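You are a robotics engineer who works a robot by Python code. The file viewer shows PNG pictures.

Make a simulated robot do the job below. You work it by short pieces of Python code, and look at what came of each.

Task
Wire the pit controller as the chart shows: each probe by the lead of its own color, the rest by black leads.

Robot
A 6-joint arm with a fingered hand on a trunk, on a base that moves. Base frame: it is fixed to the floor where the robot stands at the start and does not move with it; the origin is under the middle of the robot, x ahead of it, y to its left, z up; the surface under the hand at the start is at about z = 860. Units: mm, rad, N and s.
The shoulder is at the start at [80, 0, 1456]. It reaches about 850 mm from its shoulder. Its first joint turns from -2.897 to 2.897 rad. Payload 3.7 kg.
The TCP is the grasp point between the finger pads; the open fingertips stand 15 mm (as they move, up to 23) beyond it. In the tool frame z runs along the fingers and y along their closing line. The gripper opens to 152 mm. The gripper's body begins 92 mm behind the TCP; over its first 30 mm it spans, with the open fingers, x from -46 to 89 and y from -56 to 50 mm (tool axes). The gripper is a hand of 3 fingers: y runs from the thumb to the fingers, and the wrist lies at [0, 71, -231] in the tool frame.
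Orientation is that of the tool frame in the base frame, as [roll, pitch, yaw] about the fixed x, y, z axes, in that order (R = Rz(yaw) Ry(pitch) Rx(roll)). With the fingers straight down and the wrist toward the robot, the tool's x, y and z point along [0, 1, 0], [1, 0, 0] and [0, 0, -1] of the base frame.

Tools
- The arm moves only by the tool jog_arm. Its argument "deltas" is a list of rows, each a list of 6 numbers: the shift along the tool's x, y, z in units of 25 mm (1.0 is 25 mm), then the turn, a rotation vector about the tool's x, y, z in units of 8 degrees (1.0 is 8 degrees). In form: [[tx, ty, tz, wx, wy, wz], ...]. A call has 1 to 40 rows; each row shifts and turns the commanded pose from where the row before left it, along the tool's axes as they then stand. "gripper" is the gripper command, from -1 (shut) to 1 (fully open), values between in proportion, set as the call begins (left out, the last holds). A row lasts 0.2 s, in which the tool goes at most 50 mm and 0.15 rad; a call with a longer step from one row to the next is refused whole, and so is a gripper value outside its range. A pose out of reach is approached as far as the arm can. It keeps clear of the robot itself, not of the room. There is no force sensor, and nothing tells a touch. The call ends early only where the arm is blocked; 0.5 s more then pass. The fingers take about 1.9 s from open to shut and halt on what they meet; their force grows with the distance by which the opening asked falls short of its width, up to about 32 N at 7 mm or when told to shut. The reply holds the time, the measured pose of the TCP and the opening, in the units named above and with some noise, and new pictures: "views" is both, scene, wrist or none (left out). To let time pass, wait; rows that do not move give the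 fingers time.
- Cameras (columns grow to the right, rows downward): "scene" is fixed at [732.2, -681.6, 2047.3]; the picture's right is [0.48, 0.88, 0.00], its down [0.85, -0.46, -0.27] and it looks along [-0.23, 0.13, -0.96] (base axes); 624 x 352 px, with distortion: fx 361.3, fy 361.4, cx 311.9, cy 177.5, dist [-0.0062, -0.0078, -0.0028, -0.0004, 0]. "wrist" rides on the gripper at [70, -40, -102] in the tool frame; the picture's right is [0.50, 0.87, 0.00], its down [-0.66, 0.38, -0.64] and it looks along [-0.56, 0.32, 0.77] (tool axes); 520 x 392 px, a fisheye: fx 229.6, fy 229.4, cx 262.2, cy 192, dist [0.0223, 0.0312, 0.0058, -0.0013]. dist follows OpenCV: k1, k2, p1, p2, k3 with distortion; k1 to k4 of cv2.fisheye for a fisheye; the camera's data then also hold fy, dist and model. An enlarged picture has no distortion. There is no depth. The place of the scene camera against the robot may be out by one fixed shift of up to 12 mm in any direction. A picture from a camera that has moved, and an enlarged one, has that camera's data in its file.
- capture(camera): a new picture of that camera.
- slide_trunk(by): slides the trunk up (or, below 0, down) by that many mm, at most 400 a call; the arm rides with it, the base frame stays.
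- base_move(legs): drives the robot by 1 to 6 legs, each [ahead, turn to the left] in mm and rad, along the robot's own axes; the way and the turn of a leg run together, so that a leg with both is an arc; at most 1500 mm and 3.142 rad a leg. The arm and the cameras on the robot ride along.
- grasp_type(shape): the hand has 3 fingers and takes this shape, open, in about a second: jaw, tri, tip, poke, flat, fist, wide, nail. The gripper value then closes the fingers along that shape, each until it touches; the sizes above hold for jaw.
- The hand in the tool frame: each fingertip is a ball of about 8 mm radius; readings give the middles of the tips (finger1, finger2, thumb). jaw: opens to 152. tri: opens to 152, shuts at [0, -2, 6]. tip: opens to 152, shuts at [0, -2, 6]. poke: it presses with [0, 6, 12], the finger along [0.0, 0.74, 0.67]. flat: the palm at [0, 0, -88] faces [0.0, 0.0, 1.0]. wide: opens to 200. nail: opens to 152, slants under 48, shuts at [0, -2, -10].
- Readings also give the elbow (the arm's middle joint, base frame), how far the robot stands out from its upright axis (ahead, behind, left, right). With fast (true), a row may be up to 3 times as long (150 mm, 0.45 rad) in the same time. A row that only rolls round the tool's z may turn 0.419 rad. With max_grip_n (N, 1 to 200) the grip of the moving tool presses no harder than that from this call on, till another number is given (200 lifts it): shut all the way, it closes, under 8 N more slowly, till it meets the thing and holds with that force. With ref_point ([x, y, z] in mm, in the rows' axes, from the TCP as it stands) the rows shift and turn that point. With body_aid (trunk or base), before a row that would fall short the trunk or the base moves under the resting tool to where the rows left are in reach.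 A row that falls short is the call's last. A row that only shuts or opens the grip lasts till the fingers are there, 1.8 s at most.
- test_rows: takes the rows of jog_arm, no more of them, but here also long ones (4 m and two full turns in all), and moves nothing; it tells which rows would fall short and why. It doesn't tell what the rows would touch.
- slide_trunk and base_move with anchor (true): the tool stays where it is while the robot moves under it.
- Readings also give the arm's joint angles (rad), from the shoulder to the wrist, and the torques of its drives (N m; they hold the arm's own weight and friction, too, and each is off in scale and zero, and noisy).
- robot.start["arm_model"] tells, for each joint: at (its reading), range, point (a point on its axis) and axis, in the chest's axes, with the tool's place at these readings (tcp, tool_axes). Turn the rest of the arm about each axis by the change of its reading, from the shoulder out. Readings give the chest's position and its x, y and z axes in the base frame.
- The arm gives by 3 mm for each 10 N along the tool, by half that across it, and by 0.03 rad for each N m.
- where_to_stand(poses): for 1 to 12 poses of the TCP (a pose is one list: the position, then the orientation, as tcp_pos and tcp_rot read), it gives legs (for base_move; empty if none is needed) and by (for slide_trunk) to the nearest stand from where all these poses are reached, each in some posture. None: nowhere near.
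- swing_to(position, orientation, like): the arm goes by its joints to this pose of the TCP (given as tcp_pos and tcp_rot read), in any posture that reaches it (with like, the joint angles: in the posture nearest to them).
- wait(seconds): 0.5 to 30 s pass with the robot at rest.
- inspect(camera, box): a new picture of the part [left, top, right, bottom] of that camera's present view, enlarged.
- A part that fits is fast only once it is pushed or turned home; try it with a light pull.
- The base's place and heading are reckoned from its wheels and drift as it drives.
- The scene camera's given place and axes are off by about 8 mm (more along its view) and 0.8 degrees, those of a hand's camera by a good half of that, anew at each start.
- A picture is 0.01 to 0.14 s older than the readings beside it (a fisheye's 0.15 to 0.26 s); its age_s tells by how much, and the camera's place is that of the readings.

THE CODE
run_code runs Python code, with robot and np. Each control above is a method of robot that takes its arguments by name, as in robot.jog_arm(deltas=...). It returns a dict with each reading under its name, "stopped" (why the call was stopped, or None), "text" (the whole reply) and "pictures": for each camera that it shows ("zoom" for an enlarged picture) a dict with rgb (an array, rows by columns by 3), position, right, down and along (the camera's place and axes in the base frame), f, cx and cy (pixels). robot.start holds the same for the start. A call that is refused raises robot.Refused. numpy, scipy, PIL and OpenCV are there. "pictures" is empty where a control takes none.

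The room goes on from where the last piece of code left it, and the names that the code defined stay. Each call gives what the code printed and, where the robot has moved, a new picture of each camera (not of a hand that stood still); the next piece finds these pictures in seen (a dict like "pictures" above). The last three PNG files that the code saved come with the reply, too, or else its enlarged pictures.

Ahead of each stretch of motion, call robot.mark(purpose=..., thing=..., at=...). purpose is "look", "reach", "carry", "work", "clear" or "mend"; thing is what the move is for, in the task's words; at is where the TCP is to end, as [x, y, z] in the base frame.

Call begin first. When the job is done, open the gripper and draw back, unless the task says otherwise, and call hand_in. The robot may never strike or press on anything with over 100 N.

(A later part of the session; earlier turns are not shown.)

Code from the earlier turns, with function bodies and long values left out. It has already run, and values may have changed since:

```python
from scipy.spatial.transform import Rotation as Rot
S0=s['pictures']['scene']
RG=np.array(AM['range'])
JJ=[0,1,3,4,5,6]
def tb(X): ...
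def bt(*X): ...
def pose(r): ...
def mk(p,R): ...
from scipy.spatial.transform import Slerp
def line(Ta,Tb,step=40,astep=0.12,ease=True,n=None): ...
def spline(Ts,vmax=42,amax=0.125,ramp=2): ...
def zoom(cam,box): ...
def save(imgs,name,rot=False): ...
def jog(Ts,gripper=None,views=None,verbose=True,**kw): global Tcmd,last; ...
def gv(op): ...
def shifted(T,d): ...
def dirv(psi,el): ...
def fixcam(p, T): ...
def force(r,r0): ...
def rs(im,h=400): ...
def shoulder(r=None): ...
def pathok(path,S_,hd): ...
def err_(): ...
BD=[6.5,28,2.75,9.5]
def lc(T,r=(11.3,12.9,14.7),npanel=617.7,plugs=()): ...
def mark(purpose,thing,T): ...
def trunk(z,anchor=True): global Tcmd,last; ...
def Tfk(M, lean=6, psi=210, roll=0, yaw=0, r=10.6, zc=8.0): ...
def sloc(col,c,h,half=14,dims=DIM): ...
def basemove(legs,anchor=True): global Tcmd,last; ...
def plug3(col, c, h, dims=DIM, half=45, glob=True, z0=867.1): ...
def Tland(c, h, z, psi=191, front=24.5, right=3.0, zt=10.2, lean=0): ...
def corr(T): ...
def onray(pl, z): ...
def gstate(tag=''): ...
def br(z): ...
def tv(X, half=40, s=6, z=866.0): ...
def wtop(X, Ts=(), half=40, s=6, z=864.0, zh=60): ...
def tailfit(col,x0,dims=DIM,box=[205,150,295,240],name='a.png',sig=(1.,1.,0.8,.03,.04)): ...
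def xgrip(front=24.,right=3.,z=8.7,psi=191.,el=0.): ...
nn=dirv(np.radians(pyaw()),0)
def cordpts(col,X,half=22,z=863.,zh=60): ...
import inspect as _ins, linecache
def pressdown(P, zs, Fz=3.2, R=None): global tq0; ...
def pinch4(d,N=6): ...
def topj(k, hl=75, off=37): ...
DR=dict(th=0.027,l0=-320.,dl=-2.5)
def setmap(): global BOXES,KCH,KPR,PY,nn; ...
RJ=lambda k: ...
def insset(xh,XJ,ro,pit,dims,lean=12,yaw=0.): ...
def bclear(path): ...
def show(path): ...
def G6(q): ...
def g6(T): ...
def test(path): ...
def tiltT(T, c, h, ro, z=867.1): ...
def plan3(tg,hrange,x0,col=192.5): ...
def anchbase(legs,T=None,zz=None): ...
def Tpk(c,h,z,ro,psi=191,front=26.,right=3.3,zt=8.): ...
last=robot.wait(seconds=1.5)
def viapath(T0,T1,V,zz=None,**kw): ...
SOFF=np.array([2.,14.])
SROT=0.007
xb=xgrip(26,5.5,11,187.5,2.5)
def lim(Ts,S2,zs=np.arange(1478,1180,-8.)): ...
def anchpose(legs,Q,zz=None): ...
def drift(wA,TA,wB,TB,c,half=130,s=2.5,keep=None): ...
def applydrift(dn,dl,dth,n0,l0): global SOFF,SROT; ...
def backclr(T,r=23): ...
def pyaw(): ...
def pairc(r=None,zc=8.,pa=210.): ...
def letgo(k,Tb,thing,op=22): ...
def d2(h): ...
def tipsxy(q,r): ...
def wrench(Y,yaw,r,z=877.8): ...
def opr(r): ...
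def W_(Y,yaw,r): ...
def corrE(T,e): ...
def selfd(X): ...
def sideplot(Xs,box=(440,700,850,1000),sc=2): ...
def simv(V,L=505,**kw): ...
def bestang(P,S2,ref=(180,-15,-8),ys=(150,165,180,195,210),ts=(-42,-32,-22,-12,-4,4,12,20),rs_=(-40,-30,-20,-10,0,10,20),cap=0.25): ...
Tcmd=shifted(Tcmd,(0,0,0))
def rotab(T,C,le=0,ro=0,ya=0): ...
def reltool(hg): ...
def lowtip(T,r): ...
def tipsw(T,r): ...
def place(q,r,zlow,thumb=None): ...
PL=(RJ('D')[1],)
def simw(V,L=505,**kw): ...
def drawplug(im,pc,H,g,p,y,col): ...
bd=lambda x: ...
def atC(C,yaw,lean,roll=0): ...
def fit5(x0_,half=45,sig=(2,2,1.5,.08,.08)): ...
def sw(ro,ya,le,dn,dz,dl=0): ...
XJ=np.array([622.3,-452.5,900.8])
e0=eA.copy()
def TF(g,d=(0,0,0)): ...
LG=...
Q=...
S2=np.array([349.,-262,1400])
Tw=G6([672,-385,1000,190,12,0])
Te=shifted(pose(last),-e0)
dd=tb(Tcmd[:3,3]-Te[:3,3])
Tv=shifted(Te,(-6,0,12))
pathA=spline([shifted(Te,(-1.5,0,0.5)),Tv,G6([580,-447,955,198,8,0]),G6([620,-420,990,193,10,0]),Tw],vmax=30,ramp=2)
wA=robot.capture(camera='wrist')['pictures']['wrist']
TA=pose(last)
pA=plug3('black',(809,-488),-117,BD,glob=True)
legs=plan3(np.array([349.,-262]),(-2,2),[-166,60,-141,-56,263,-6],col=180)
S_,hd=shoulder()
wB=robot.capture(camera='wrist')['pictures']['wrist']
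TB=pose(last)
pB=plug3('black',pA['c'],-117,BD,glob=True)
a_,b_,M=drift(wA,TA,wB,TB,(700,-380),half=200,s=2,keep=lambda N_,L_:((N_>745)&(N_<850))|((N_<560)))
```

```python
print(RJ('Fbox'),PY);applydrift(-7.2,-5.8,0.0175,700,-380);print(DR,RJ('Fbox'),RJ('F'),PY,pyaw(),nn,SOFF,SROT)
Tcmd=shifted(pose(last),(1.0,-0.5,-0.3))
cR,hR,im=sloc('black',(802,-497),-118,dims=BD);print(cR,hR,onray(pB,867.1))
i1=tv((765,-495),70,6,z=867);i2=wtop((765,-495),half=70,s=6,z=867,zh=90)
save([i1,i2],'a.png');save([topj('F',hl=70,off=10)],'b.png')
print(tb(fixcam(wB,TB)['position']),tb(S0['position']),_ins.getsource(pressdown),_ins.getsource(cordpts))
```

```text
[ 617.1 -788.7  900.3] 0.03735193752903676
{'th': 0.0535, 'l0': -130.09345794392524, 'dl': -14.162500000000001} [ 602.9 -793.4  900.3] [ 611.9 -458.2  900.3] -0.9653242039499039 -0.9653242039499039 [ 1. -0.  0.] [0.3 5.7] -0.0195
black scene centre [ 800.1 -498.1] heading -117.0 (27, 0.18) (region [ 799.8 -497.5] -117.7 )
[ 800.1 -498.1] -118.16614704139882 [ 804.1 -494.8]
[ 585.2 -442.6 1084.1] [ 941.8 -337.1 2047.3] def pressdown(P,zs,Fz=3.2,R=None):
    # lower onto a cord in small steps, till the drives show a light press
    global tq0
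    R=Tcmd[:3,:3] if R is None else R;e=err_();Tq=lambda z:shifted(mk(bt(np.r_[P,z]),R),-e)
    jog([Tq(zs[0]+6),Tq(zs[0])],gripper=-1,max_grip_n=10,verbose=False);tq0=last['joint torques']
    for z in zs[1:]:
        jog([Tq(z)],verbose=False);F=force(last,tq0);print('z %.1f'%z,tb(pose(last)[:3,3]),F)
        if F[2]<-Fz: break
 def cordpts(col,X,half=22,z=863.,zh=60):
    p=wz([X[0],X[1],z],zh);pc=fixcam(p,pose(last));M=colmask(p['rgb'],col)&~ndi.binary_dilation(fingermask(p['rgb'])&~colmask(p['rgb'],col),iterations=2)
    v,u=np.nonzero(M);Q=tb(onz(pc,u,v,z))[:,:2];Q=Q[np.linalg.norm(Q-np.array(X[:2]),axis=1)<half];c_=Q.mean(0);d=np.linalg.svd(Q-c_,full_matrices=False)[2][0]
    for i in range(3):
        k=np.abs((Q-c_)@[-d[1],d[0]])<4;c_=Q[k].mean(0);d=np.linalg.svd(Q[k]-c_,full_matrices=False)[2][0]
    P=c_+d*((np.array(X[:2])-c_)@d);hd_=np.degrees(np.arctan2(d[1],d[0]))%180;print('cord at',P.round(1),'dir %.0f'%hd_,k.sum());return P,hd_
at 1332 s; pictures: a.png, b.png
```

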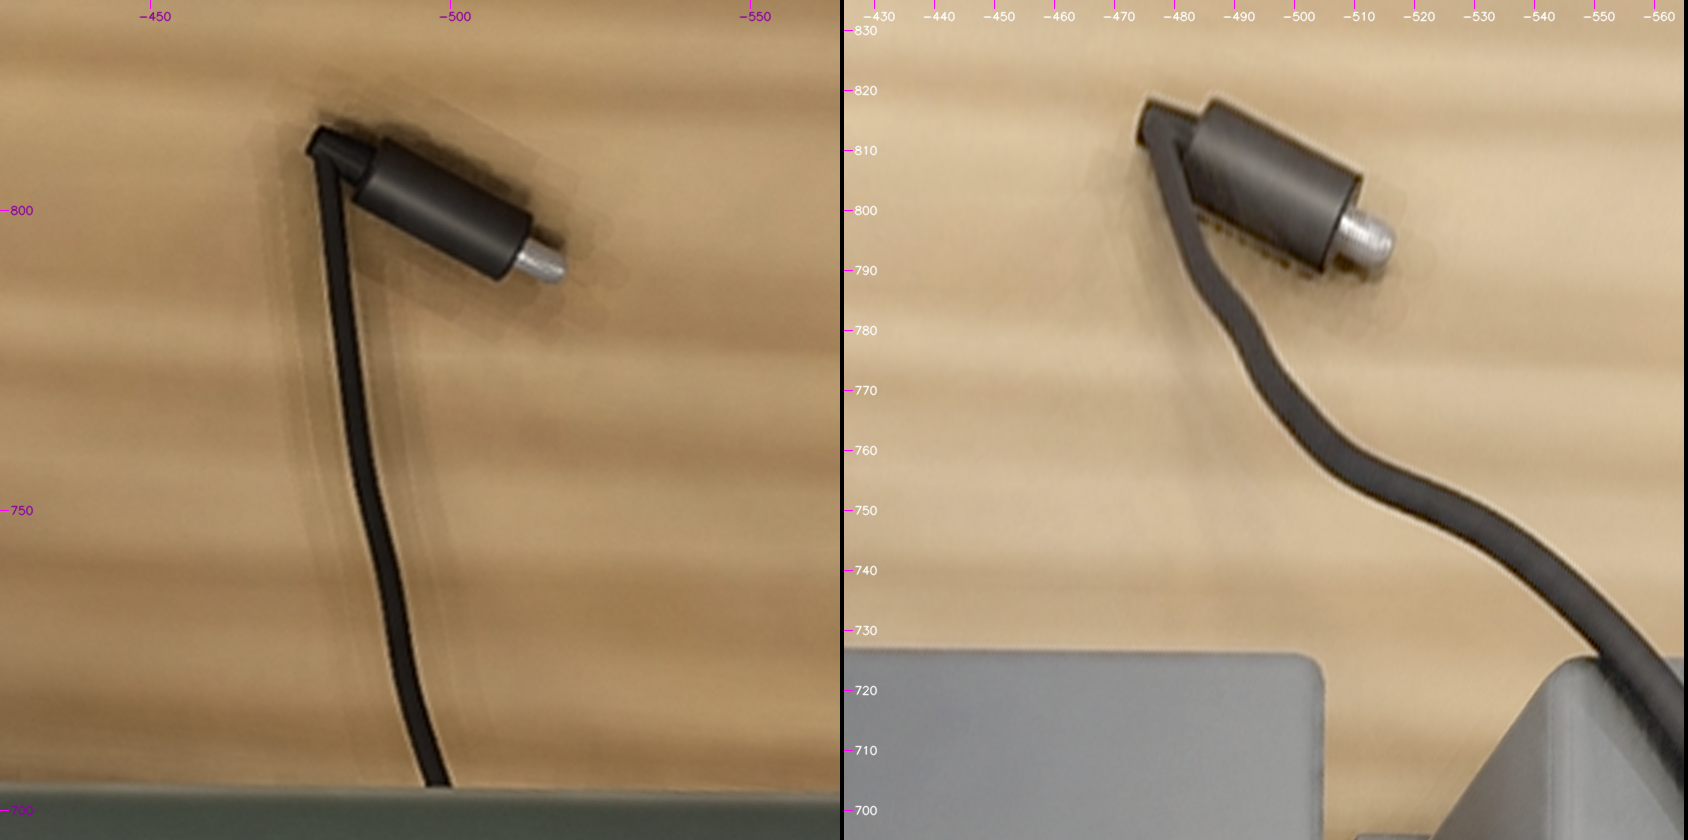

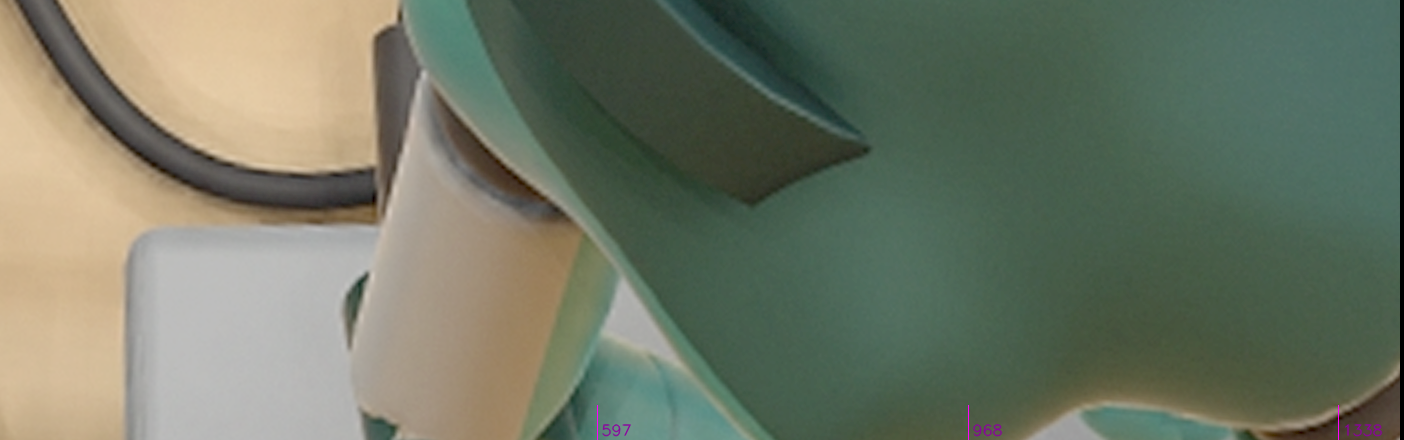

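```python
Pc=np.array([786.,-479.5]);S2=np.r_[S_[:2],1425.]
Th=G6([Pc[0],Pc[1]+4.5,905,184,0,0]);Tu=shifted(Th,(0,0,S_[2]-1425))
for T in (Th,G6([Pc[0],Pc[1]+4.5,886,184,0,0]),G6([741,-466,884,178,-3,0])):
    m_,cc,cp,cw,q,j=pathok([T],S2,hd);print(g6(T),m_.round(2),cc.round(0),cp.round(0),cw.round(0),round(backclr(T,10)))
mark('reach','black FAN lead cord',G6([Pc[0],Pc[1]+4.5,886,184,0,0]))
pathA=viapath(Tcmd,Tu,[[730,-425,988,187,6,0]],vmax=32,ramp=2);assert show(pathA);test(pathA)
jog(pathA,gripper=gv(18))
trunk(1425,anchor=False);S_,hd=shoulder();print(err_())
wC=robot.capture(camera='wrist')['pictures']['wrist'];TC=pose(last)
pl=plug3('black',(803,-495),-118,BD,glob=True)
i1=wtop((780,-485),half=50,s=7,z=867,zh=100)
save([rs(pl['im'],500),i1],'a.png');print(tb(fixcam(wC,TC)['position']))
```

```text
[ 786. -475.  905.  184.   -0.   -0.] [0.6] [66.] [43.] [67.] 57
[ 786. -475.  886.  184.   -0.   -0.] [0.7] [68.] [43.] [67.] 56
[ 741. -466.  884.  178.   -3.   -0.] [0.5] [45.] [18.] [98.] 15
333333322222222222222222222222222222223333333444445555555555 min 0.24
box [45, 43, 43, 42, 35, 36, 37] margin 0.42 chart 27 probes 51 wall 67
rows 7 margin 0.42 at 0 chart 27 probes 51 wall 67 jump 0.20 q end [0.31, 0.5, 0.0, 1.17, -0.65, -1.41, -1.93]
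every row is in reach | fingertips at the last pose, as now bent (base frame): [[520.0, -733.0, 951.0], [552.0, -743.0, 951.0], [526.0, -766.0, 951.0]]
stopped None | tcp(t) [ 785.7 -475.5  955.8] err(t) [-0.3 -0.5 -0.6] roterr deg [ 0.2 -0.3  0. ] open 17.4 t 1333.5
trunk [ 343.6 -262.2 1424.3] stopped None tool moved [ -0.9  -1.  -50.3]
[-1.2 -1.5  0.5]
black (807.1,-498.1,868.3) h -127.8 | in tool: front 17.5 right -31.0 z 37.0 psi 311.9 (18, 0.94)
[ 719.4 -524.5 1003.7]
at 1335 s; pictures: scene, wrist, a.png
```

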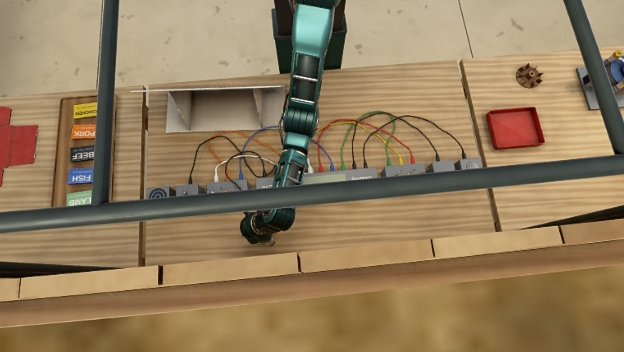

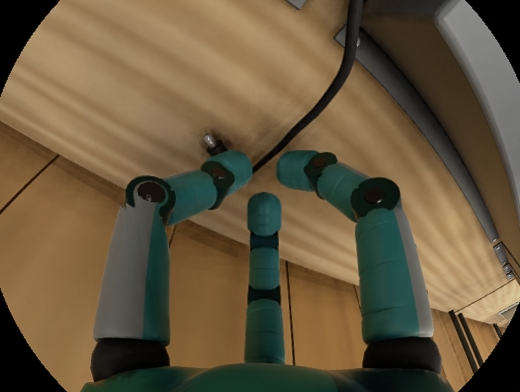

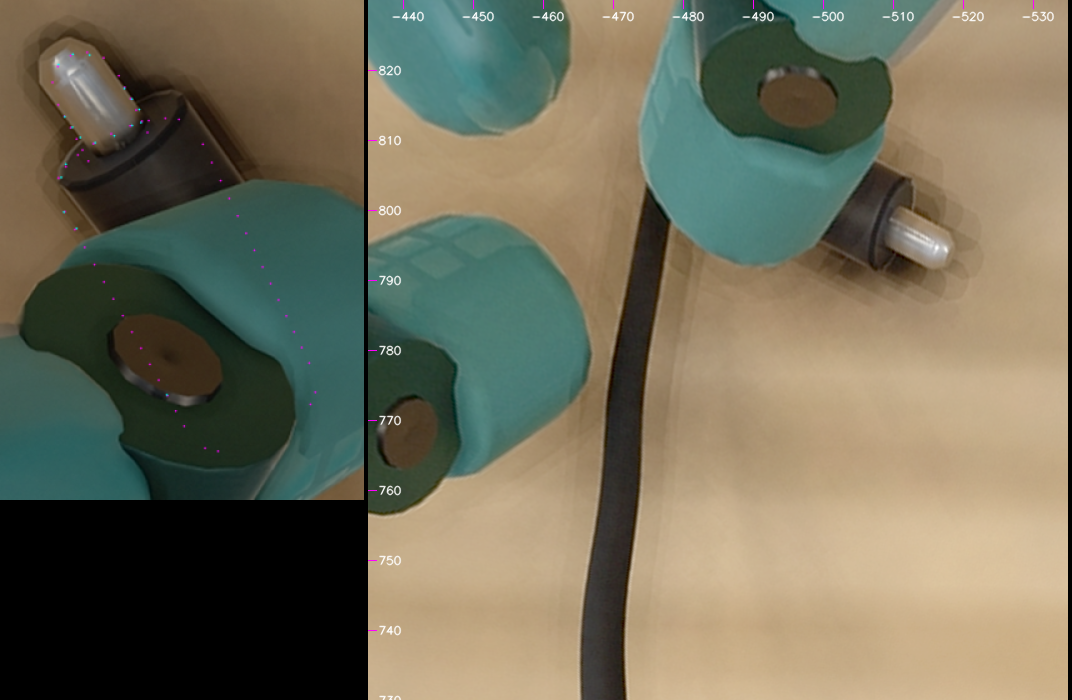

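```python
Tl=corr(G6([786,-475.3,885.3,184,0,0]))
path=[shifted(Tl,(0,0,12)),shifted(Tl,(0,0,4)),Tl];assert show(path);jog(path,verbose=False)
i1=br(zoom('wrist',[205,130,315,240]))
jog([Tl.copy()]*4,gripper=-1,max_grip_n=6,verbose=False);gstate('shut')
save([i1,br(zoom('wrist',[205,130,315,240]))],'a.png')
q0=g6(Tcmd)
for d_ in([-44,11,-3,-6,0,0],[-44,11,-3,-12,0,0],[-44,15,-3,-6,0,0],[-44,11,-3,-6,-3,0]):
    T=G6(q0+d_);m_,cc,cp,cw,q,j=pathok([T],S_,hd);print(g6(T),m_.round(2),cc.round(0),cp.round(0),cw.round(0),round(backclr(T,9)),round(backclr(T,20)))
```

```text
rows 3 margin 0.62 at 0 chart 68 probes 45 wall 66 jump 0.03 q end [0.3, 0.51, 0.0, 1.08, -0.66, -1.35, -1.88]
shut open 0.2 tips [[8.4, 4.8, 6.7], [-8.3, 4.0, 9.2], [-0.2, -8.0, 7.5]] d23 14.6 z 886.3 err 1.5
[ 743.2 -462.8  881.8  177.9    0.1   -0.3] [0.5] [39.] [20.] [108.] 16 9
[ 743.2 -462.8  881.8  171.9    0.1   -0.3] [0.5] [43.] [26.] [100.] 18 12
[ 743.2 -458.8  881.8  177.9    0.1   -0.3] [0.5] [40.] [23.] [108.] 16 9
[ 743.2 -462.8  881.8  177.9   -2.9   -0.3] [0.5] [47.] [22.] [96.] 18 11
at 1337 s; pictures: scene, wrist, a.png
```

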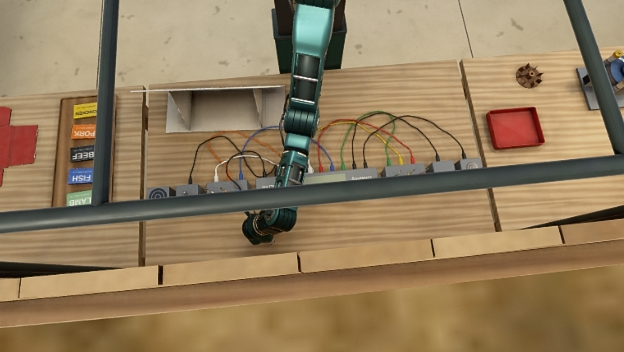

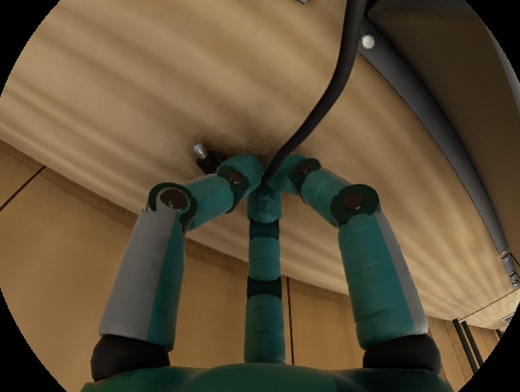

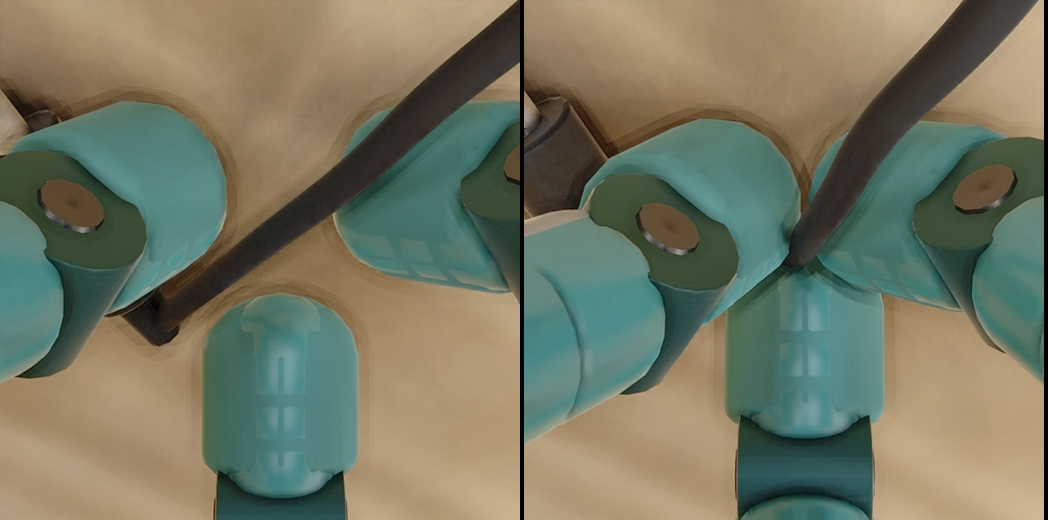

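```python
Ts=[Tcmd.copy()]+[G6(q0+d_) for d_ in([-14,3,-1,-2,-.5,0],[-29,8,-2,-5,-1.2,0],[-43,14,-3.5,-8,-2,0])]
mark('work','black FAN lead cord',Ts[-1])
path=spline(Ts,vmax=8,amax=0.08,ramp=1);assert show(path)
jog(path,gripper=-1);gstate()
save([br(zoom('wrist',[170,90,350,260])),rs(tv((775,-475),60,4.3,z=867),520)],'a.png')
```

```text
rows 7 margin 0.49 at 6 chart 47 probes 25 wall 69 jump 0.03 q end [0.29, 0.41, 0.0, 1.24, -0.69, -1.51, -1.81]
stopped None | tcp(t) [ 741.9 -460.6  882.5] err(t) [-2.3 -0.8  1.2] roterr deg [-0.   0.1  0.1] open 0.2 t 1338.8
 open 0.2 tips [[7.9, 4.1, 6.3], [-8.3, 4.0, 9.2], [-0.2, -8.0, 7.5]] d23 14.6 z 882.5 err 1.2
at 1339 s; pictures: scene, wrist, a.png
```

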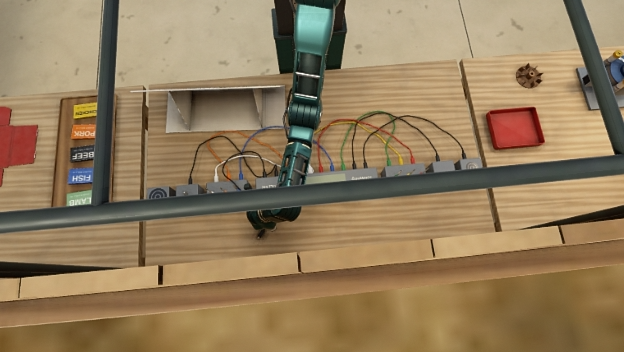

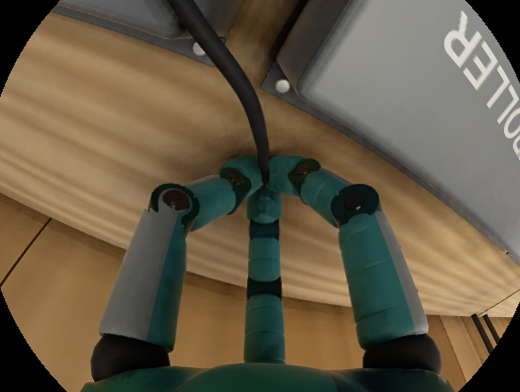

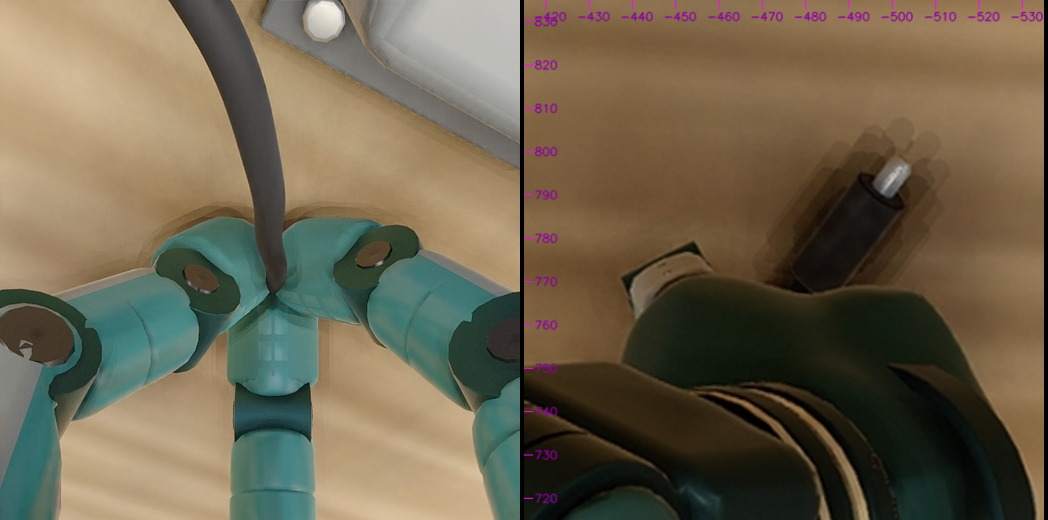

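```python
cR=np.array([786.,-489]);hR=-41
Th=Tland(cR,hR,867.1,190,26.3,3.3,28);print(g6(Th),backclr(Th,21))
mark('reach','black FAN lead, other plug',Tland(cR,hR,867.1,189,26,3.5,6.5))
T1=shifted(Tcmd,(0,0,0.5));Tk=corr(Th)
Tm_=mk(T1[:3,3]*0.6+Tk[:3,3]*0.4+bt(0,0,6),Slerp([0,1],Rot.from_matrix([T1[:3,:3],Tk[:3,:3]]))(0.35).as_matrix())
path=[T1]+spline([T1,Tm_,Tk],vmax=10,amax=0.1,ramp=1);assert show(path);print([round(backclr(T,21)) for T in path])
jog(path,gripper=gv(24));gstate()
save([rs(br(zoom('wrist',[170,90,350,260])),560),wtop((780,-485),half=45,s=6.2,z=867,zh=90),rs(tv((775,-485),45,6.2,z=867),560)],'a.png')
```

```text
[ 778.9 -478.4  895.1  149.    -0.    -0. ] 63.77824080911165
rows 8 margin 0.35 at 7 chart 47 probes 26 wall 36 jump 0.09 q end [0.31, 0.67, 0.0, 0.83, -0.68, -1.66, -1.35]
[12, 15, 23, 33, 42, 52, 61, 66]
stopped None | tcp(t) [ 779.1 -478.3  894.7] err(t) [-2.1 -0.7  0.8] roterr deg [-0.1  0.3 -0. ] open 24.8 t 1341.5
 open 24.8 tips [[18.7, 10.3, 5.2], [-17.3, 9.5, 6.2], [-1.1, -19.7, 6.3]] d23 33.4 z 894.7 err 0.8
at 1342 s; pictures: scene, wrist, a.png
```

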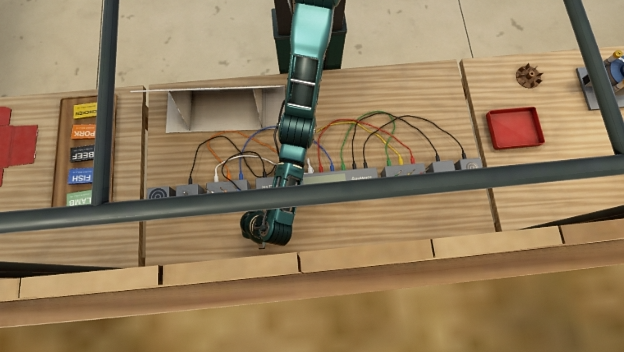

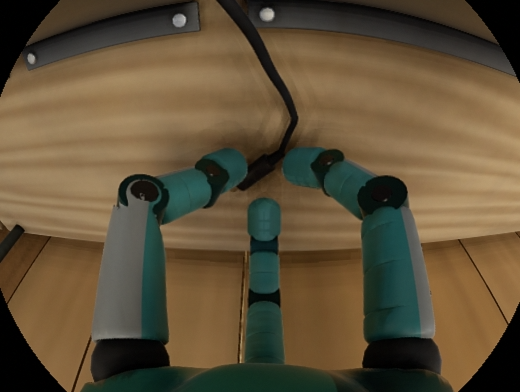

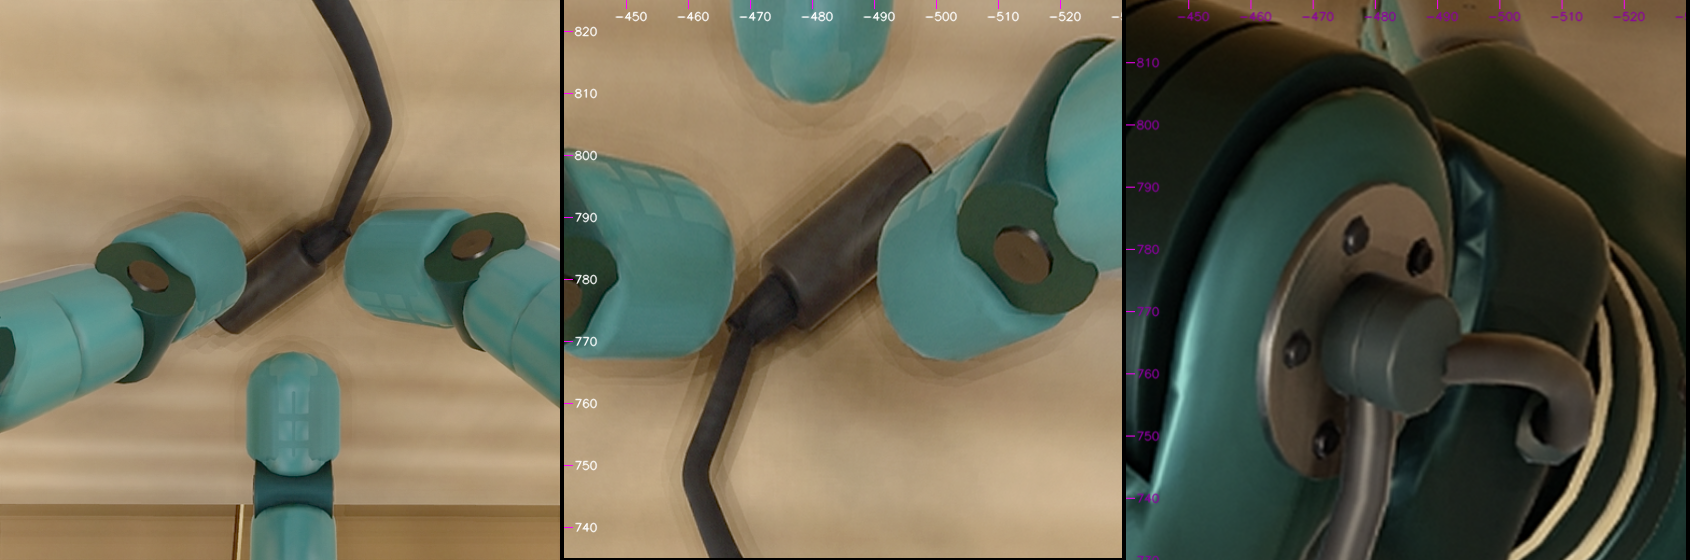

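```python
pl=plug3('black',(787,-486),-46,BD)
x5,im=fit5([796,-496,868,np.radians(-46),0.0],sig=(2,2,1.5,.06,.1))
save([rs(pl['im'],520),rs(im,520),wtop((780,-482),[(Tland(onray(pl,867.1),pl['h'],867.1,189,26,3.5,6.5),19.5)],half=40,s=6.5,z=867,zh=70)],'a.png')
for ro in (0,3):
    Ts=[Tpk(onray(pl,867.1),pl['h'],867.1,ro,189,26,3.5,zt) for zt in(6.5,27)];m_,cc,cp,cw,q,j=pathok(Ts,S_,hd);print(m_.round(2),cc.round(0),cp.round(0),cw.round(0),q.round(2).tolist())
```

```text
black (785.8,-486.3,867.3) h -52.9 | in tool: front 24.5 right -0.6 z 27.4 psi 201.8 (21, 1.04)
front [ 797.3 -497.2  864.4] h,el [-49.8  -0.3] (34, 0.16) tip [ 803.4 -504.5  864.4] rear [ 779.2 -475.8  864.6]
[0.  0.3] [143. 128.] [75. 75.] [23. 23.] [[0.31, 0.83, 0.0, 0.42, -0.62, -1.59, -1.03], [0.31, 0.76, 0.0, 0.66, -0.63, -1.73, -1.12]]
[0.2 0.3] [124. 114.] [69. 68.] [32. 33.] [[0.33, 0.75, 0.0, 0.61, -0.59, -1.64, -1.1], [0.34, 0.71, 0.0, 0.77, -0.59, -1.74, -1.17]]
at 1342 s; pictures: a.png
```

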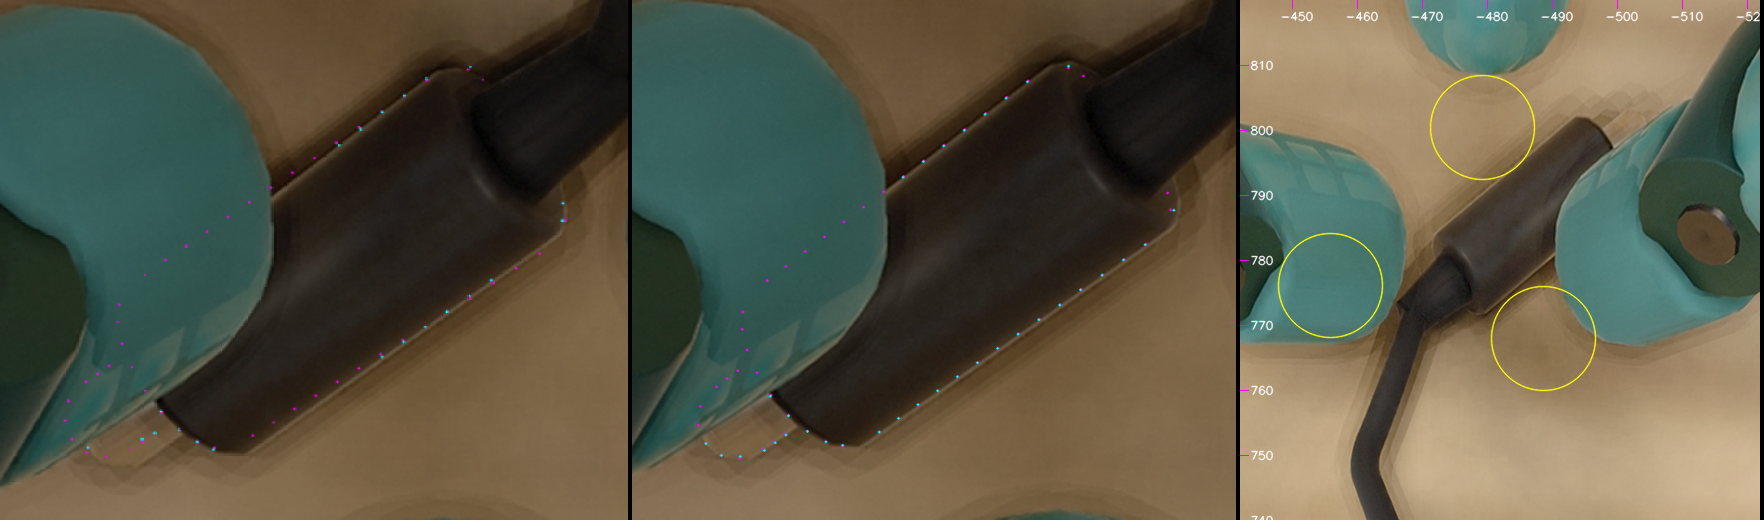

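```python
pl['c']=(x5[:3]-14*dirv(x5[3],0))[:2];pl['z']=x5[2];pl['h']=-49.6;cR=onray(pl,867.1);hR=pl['h'];print(cR)
for zz in (1424,1410,1400,1390,1380):
  for ps,ro in ((189,0),(191,0),(190,1.5)):
    Ts=[Tpk(cR,hR,867.1,ro,ps,26,3.5,zt) for zt in(6.5,22,45)];m_,cc,cp,cw,q,j=pathok(Ts,np.r_[S_[:2],zz],hd);print(zz,ps,ro,m_.round(2),cc.round(0),cp.round(0),cw.round(0),q[:,[3,5]].round(2).tolist())
XB=RJ('Fbox')+[0,0,1];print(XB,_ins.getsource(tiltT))
for ro in(0,3,6):
    Ts=insset(xb,XB,ro,4.5,BD,lean=11);print('Fbox',ro,lim(Ts,S_),[(zz,pathok(Ts,np.r_[S_[:2],zz],hd)[0].min().round(2),int(pathok(Ts,np.r_[S_[:2],zz],hd)[1].min())) for zz in(1400,1420,1440,1460,1478)])
```

```text
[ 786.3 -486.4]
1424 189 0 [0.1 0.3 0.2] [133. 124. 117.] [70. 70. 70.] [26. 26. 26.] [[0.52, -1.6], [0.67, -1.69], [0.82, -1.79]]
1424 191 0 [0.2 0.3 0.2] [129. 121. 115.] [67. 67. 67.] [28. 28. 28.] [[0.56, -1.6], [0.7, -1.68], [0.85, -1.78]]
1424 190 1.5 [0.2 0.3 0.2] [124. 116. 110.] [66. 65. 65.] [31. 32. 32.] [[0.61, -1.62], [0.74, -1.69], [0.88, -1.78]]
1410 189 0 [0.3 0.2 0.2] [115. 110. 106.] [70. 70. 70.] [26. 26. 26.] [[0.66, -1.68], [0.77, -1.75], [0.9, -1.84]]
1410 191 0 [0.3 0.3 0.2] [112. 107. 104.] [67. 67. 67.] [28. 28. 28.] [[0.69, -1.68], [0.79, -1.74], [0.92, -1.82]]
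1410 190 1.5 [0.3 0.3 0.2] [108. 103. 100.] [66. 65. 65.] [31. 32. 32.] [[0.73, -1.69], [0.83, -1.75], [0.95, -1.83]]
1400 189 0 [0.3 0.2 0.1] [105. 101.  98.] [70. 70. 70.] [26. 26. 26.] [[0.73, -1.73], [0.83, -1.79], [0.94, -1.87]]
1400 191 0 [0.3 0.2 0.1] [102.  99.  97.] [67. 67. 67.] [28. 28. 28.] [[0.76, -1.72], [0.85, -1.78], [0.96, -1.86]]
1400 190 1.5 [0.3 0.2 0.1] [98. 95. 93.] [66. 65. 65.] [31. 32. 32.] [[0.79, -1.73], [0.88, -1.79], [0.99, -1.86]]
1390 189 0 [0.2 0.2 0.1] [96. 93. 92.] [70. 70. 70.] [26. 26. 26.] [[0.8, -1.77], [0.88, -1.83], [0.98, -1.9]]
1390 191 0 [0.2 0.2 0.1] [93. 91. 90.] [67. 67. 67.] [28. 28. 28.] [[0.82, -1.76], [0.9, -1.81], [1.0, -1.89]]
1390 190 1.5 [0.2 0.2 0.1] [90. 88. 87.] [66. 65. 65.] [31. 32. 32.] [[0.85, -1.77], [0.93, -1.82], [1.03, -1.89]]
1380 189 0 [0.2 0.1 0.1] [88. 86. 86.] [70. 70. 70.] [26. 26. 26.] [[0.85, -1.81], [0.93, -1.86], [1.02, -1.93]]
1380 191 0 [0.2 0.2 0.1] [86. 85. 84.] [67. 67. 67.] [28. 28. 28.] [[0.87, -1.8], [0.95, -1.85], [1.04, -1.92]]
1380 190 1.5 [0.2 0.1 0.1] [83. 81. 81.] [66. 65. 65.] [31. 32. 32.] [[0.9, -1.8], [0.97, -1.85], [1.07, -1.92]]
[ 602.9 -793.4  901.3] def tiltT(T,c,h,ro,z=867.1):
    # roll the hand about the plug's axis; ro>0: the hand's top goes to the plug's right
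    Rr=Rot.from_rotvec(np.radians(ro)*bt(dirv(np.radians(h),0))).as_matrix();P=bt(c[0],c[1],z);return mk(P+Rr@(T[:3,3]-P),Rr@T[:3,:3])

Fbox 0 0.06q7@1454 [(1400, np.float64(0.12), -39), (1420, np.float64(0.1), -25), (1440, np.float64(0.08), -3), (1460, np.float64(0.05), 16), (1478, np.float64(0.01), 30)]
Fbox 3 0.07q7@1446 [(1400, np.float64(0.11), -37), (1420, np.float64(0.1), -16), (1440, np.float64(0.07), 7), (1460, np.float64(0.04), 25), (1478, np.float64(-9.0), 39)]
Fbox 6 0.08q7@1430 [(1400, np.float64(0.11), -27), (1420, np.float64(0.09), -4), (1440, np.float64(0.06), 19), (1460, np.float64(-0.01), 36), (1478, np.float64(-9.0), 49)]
at 1342 s; pictures: none, as the robot has not moved
```

```python
Tf=Tland(cR,hR,867.1,189.5,25.8,3.7,6.5);print(g6(Tf))
Tk=corr(shifted(Tf,(0,0,19.5)));path=line(Tcmd,Tk,step=8,astep=0.07);assert show(path)
jog(path,gripper=gv(24),verbose=False)
trunk(1413,anchor=False);S_,hd=shoulder()
x5,im=fit5([795.5,-497,866,np.radians(-49.6),0.0],sig=(1.5,1.5,1.5,.04,.05))
pl['c']=(x5[:3]-14*dirv(x5[3],0))[:2];pl['z']=x5[2];print(onray(pl,867.1),g6(pose(last)),err_())
y=tailfit('black',xgrip(25.8,3.7,15,189.5,0),BD)
```

```text
[ 781.5 -475.   873.6  139.9   -0.    -0. ]
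rows 3 margin 0.31 at 2 chart 113 probes 60 wall 25 jump 0.06 q end [0.31, 0.74, 0.0, 0.69, -0.64, -1.7, -1.18]
trunk [ 343.6 -262.5 1414.1] stopped None tool moved [ -0.8  -0.1 -12.3]
front [ 797.1 -497.6  865.2] h,el [-49.8   0.8] (40, 0.45) tip [ 803.3 -504.9  865.3] rear [ 779.1 -476.2  864.8]
[ 786.7 -486.5] [ 781.9 -475.3  881.8  139.7    0.4   -0. ] [-1.7 -0.9  0.8]
front 27.0 right 2.9 z 16.9 psi 189.5 el -0.4 (39, 0.44) tip [-35.5  -8.8  16.8]
at 1343 s; pictures: scene, wrist, a.png
```

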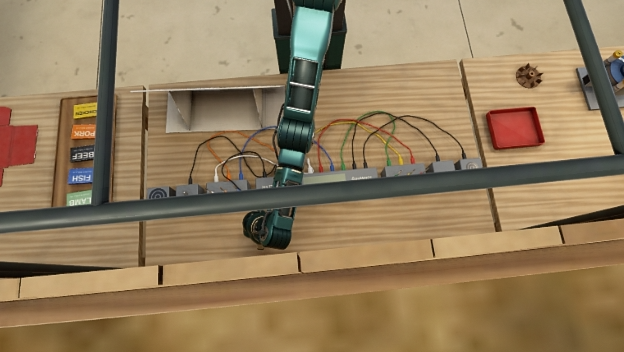

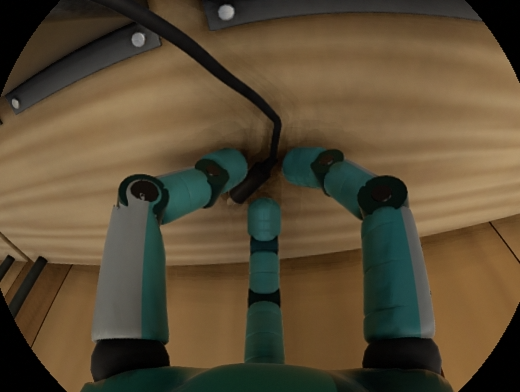

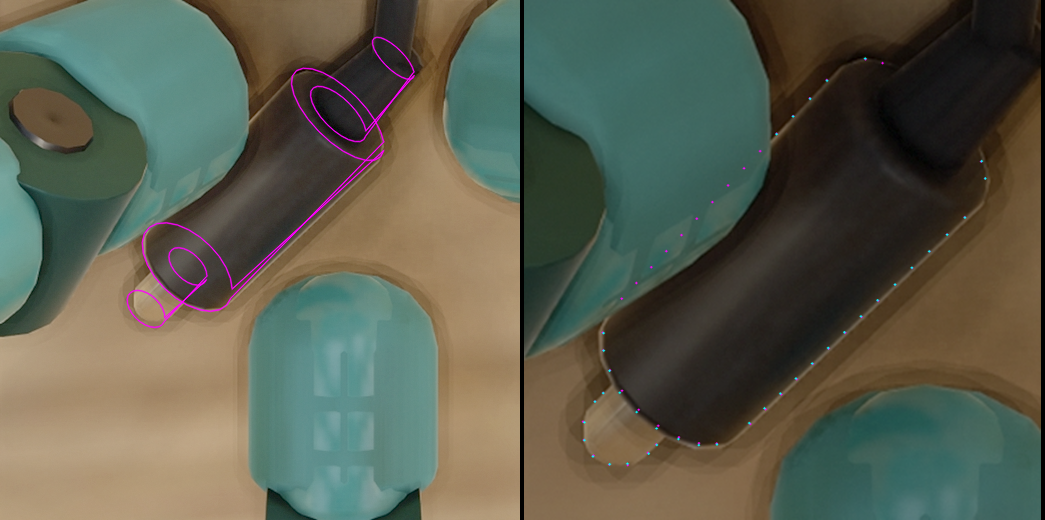

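```python
Tl=corr(Tland(onray(pl,865.8),-49.8,865.8,189.5,25.8,3.6,6.6))
path=[shifted(Tl,(0,0,5)),shifted(Tl,(0,0,1.5)),Tl];assert show(path);tq0=last['joint torques'];e0=err_()
jog(path,gripper=gv(22));print(force(last,tq0),err_()-e0);gstate()
y=tailfit('black',xgrip(25.8,3.6,8,189.5,0),BD)
```

```text
rows 3 margin 0.18 at 2 chart 122 probes 71 wall 23 jump 0.03 q end [0.31, 0.78, 0.0, 0.56, -0.64, -1.63, -1.13]
stopped None | tcp(t) [ 783.4 -476.   874.7] err(t) [-1.  -1.5  3.1] roterr deg [ 0.  -0.  -0.3] open 21.0 t 1344.5
[-0.9 -0.3 -4. ] [ 0.7 -0.6  2.3]
 open 21.0 tips [[15.4, 9.0, 5.9], [-15.4, 9.1, 6.2], [0.3, -17.4, 6.5]] d23 30.8 z 874.7 err 3.1
front 25.2 right 4.4 z 8.2 psi 188.0 el 0.5 (29, 0.13) tip [-33.8  -9.2   8.3]
at 1344 s; pictures: scene, wrist, a.png
```

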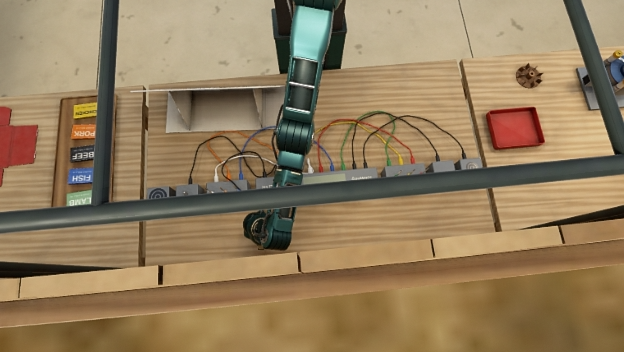

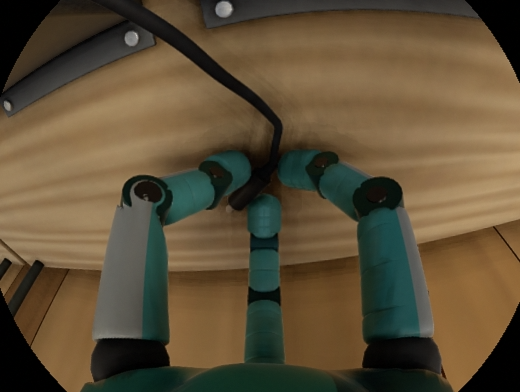

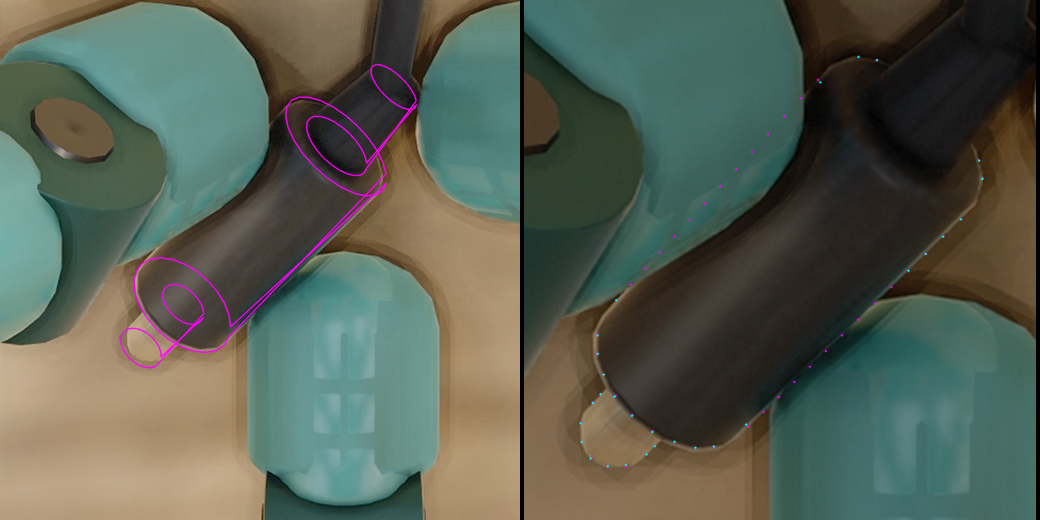

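```python
pinch4([0,0,1.5],N=7)
y=tailfit('black',xgrip(25.4,5,8.6,188,1),BD,name='c.png')
```

```text
shut open 12.1 tips [[8.4, 5.3, 3.9], [-10.2, 5.8, 4.7], [0.3, -16.0, 6.7]] d23 24.3 z 877.1 err 4.0
[-0.2  0.2 -3.9]
front 24.5 right 5.5 z 9.0 psi 187.2 el 0.8 (19, 0.27) tip [-33.1  -9.7   9.1]
at 1346 s; pictures: scene, wrist, c.png
```

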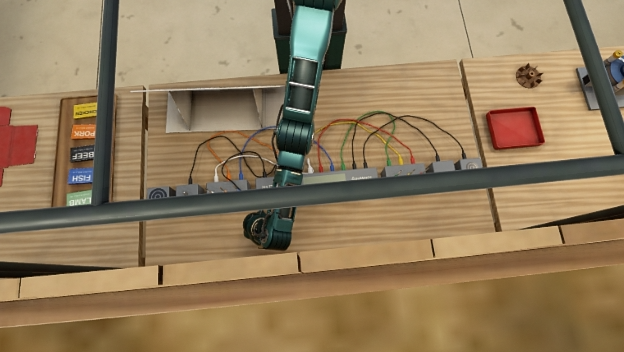

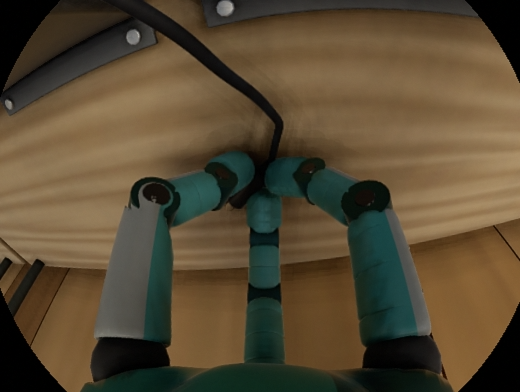

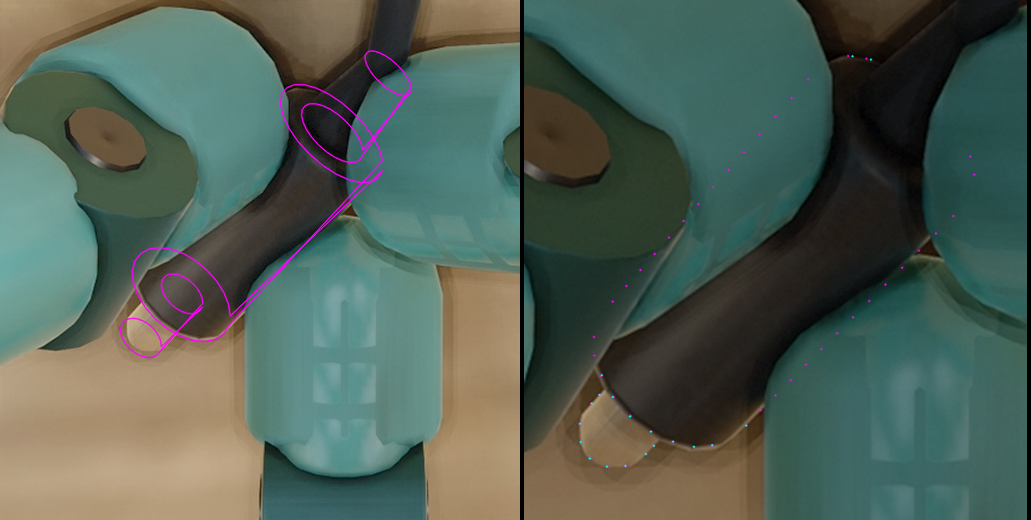

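```python
xg=xgrip(25.8,5.2,10.8,187.5,1.5);print(RG[JJ].tolist(),S_,hd)
def rep(Ts,zz):
    m_,cc,cp,cw,q,j=pathok(Ts,np.r_[S_[:2],zz],hd);return '%d: m%s c%d p%d q%s'%(zz,m_.round(2).tolist(),cc.min(),cp.min(),q[-1][JJ].round(2).tolist())
for ro in (-5,0,5,10):
    Ts=insset(xg,XB,ro,4.0,BD,lean=8,yaw=-1)
    for zz in (1430,1445,1460): print('entry',ro,rep(Ts,zz))
for le,ro,ps in ((8,5,202),(10,5,205),(4,5,202),(12,0,202)):
    Ts=[Tfk(XB+[-g_,0,-3],le,ps,ro,pyaw(),r=12.3) for g_ in(49,38,22)]
    for zz in (1430,1445,1460): print('fork',le,ro,ps,rep(Ts,zz))
```

```text
[[-2.86234, 2.86234], [-0.42, 2.16421], [0.03491, 2.56563], [-2.86234, 2.86234], [-2.00713, 0.95993], [-3.00197, 3.00197]] [ 343.6 -262.5 1414.1] -0.33781140423527856
entry -5 1430: m[0.25, 0.28, 0.2] c-27 p114 q[1.2, 0.53, 1.05, -0.03, -0.74, -2.8]
entry -5 1445: m[0.27, 0.31, 0.2] c-10 p114 q[1.2, 0.54, 0.98, -0.03, -0.68, -2.8]
entry -5 1460: m[0.29, 0.33, 0.21] c6 p114 q[1.2, 0.56, 0.9, -0.04, -0.61, -2.79]
entry 0 1430: m[0.22, 0.25, 0.18] c-13 p129 q[1.21, 0.6, 0.95, 0.02, -0.8, -2.82]
entry 0 1445: m[0.23, 0.27, 0.18] c5 p129 q[1.21, 0.62, 0.87, 0.02, -0.73, -2.82]
entry 0 1460: m[0.25, 0.29, 0.18] c24 p129 q[1.21, 0.64, 0.77, 0.02, -0.65, -2.83]
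entry 5 1430: m[0.19, 0.22, 0.16] c7 p145 q[1.23, 0.69, 0.81, 0.06, -0.82, -2.84]
entry 5 1445: m[0.2, 0.24, 0.15] c27 p145 q[1.23, 0.71, 0.71, 0.06, -0.75, -2.85]
entry 5 1460: m[0.16, 0.06, 0.14] c46 p145 q[1.23, 0.75, 0.58, 0.07, -0.65, -2.86]
entry 10 1430: m[0.15, 0.05, 0.14] c37 p156 q[1.24, 0.8, 0.6, 0.1, -0.81, -2.87]
entry 10 1445: m[-9.0, -9.0, 0.02] c57 p156 q[1.24, 0.86, 0.41, 0.12, -0.68, -2.89]
entry 10 1460: m[-9.0, -9.0, -9.0] c67 p156 q[1.24, 0.92, 0.24, 0.14, -0.56, -2.91]
fork 8 5 202 1430: m[-0.03, -0.06, -0.09] c10 p153 q[1.22, 0.75, 0.68, 0.19, -0.77, 3.09]
fork 8 5 202 1445: m[-0.01, -0.03, -0.06] c26 p153 q[1.22, 0.79, 0.54, 0.22, -0.67, 3.06]
fork 8 5 202 1460: m[0.04, 0.02, -9.0] c38 p153 q[1.22, 0.9, 0.24, 0.29, -0.48, 2.97]
fork 10 5 205 1430: m[0.07, 0.05, 0.02] c7 p155 q[1.24, 0.74, 0.69, 0.3, -0.77, 2.98]
fork 10 5 205 1445: m[0.11, 0.09, 0.07] c19 p155 q[1.24, 0.78, 0.55, 0.33, -0.67, 2.93]
fork 10 5 205 1460: m[0.14, 0.07, -9.0] c29 p155 q[1.24, 0.9, 0.24, 0.45, -0.49, 2.79]
fork 4 5 202 1430: m[-0.08, -0.1, -0.13] c17 p149 q[1.19, 0.79, 0.62, 0.1, -0.77, 3.14]
fork 4 5 202 1445: m[-0.06, -0.08, -0.11] c39 p149 q[1.19, 0.84, 0.46, 0.11, -0.66, 3.12]
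fork 4 5 202 1460: m[-0.03, -0.05, -9.0] c53 p149 q[1.19, 0.92, 0.24, 0.14, -0.51, 3.08]
fork 12 0 202 1430: m[0.01, -0.02, -0.05] c-14 p147 q[1.24, 0.63, 0.88, 0.25, -0.75, 3.06]
fork 12 0 202 1445: m[0.04, 0.01, -0.02] c0 p147 q[1.24, 0.65, 0.79, 0.28, -0.67, 3.03]
fork 12 0 202 1460: m[0.08, 0.05, 0.02] c10 p147 q[1.24, 0.68, 0.67, 0.31, -0.59, 2.98]
at 1346 s; pictures: none, as the robot has not moved
```

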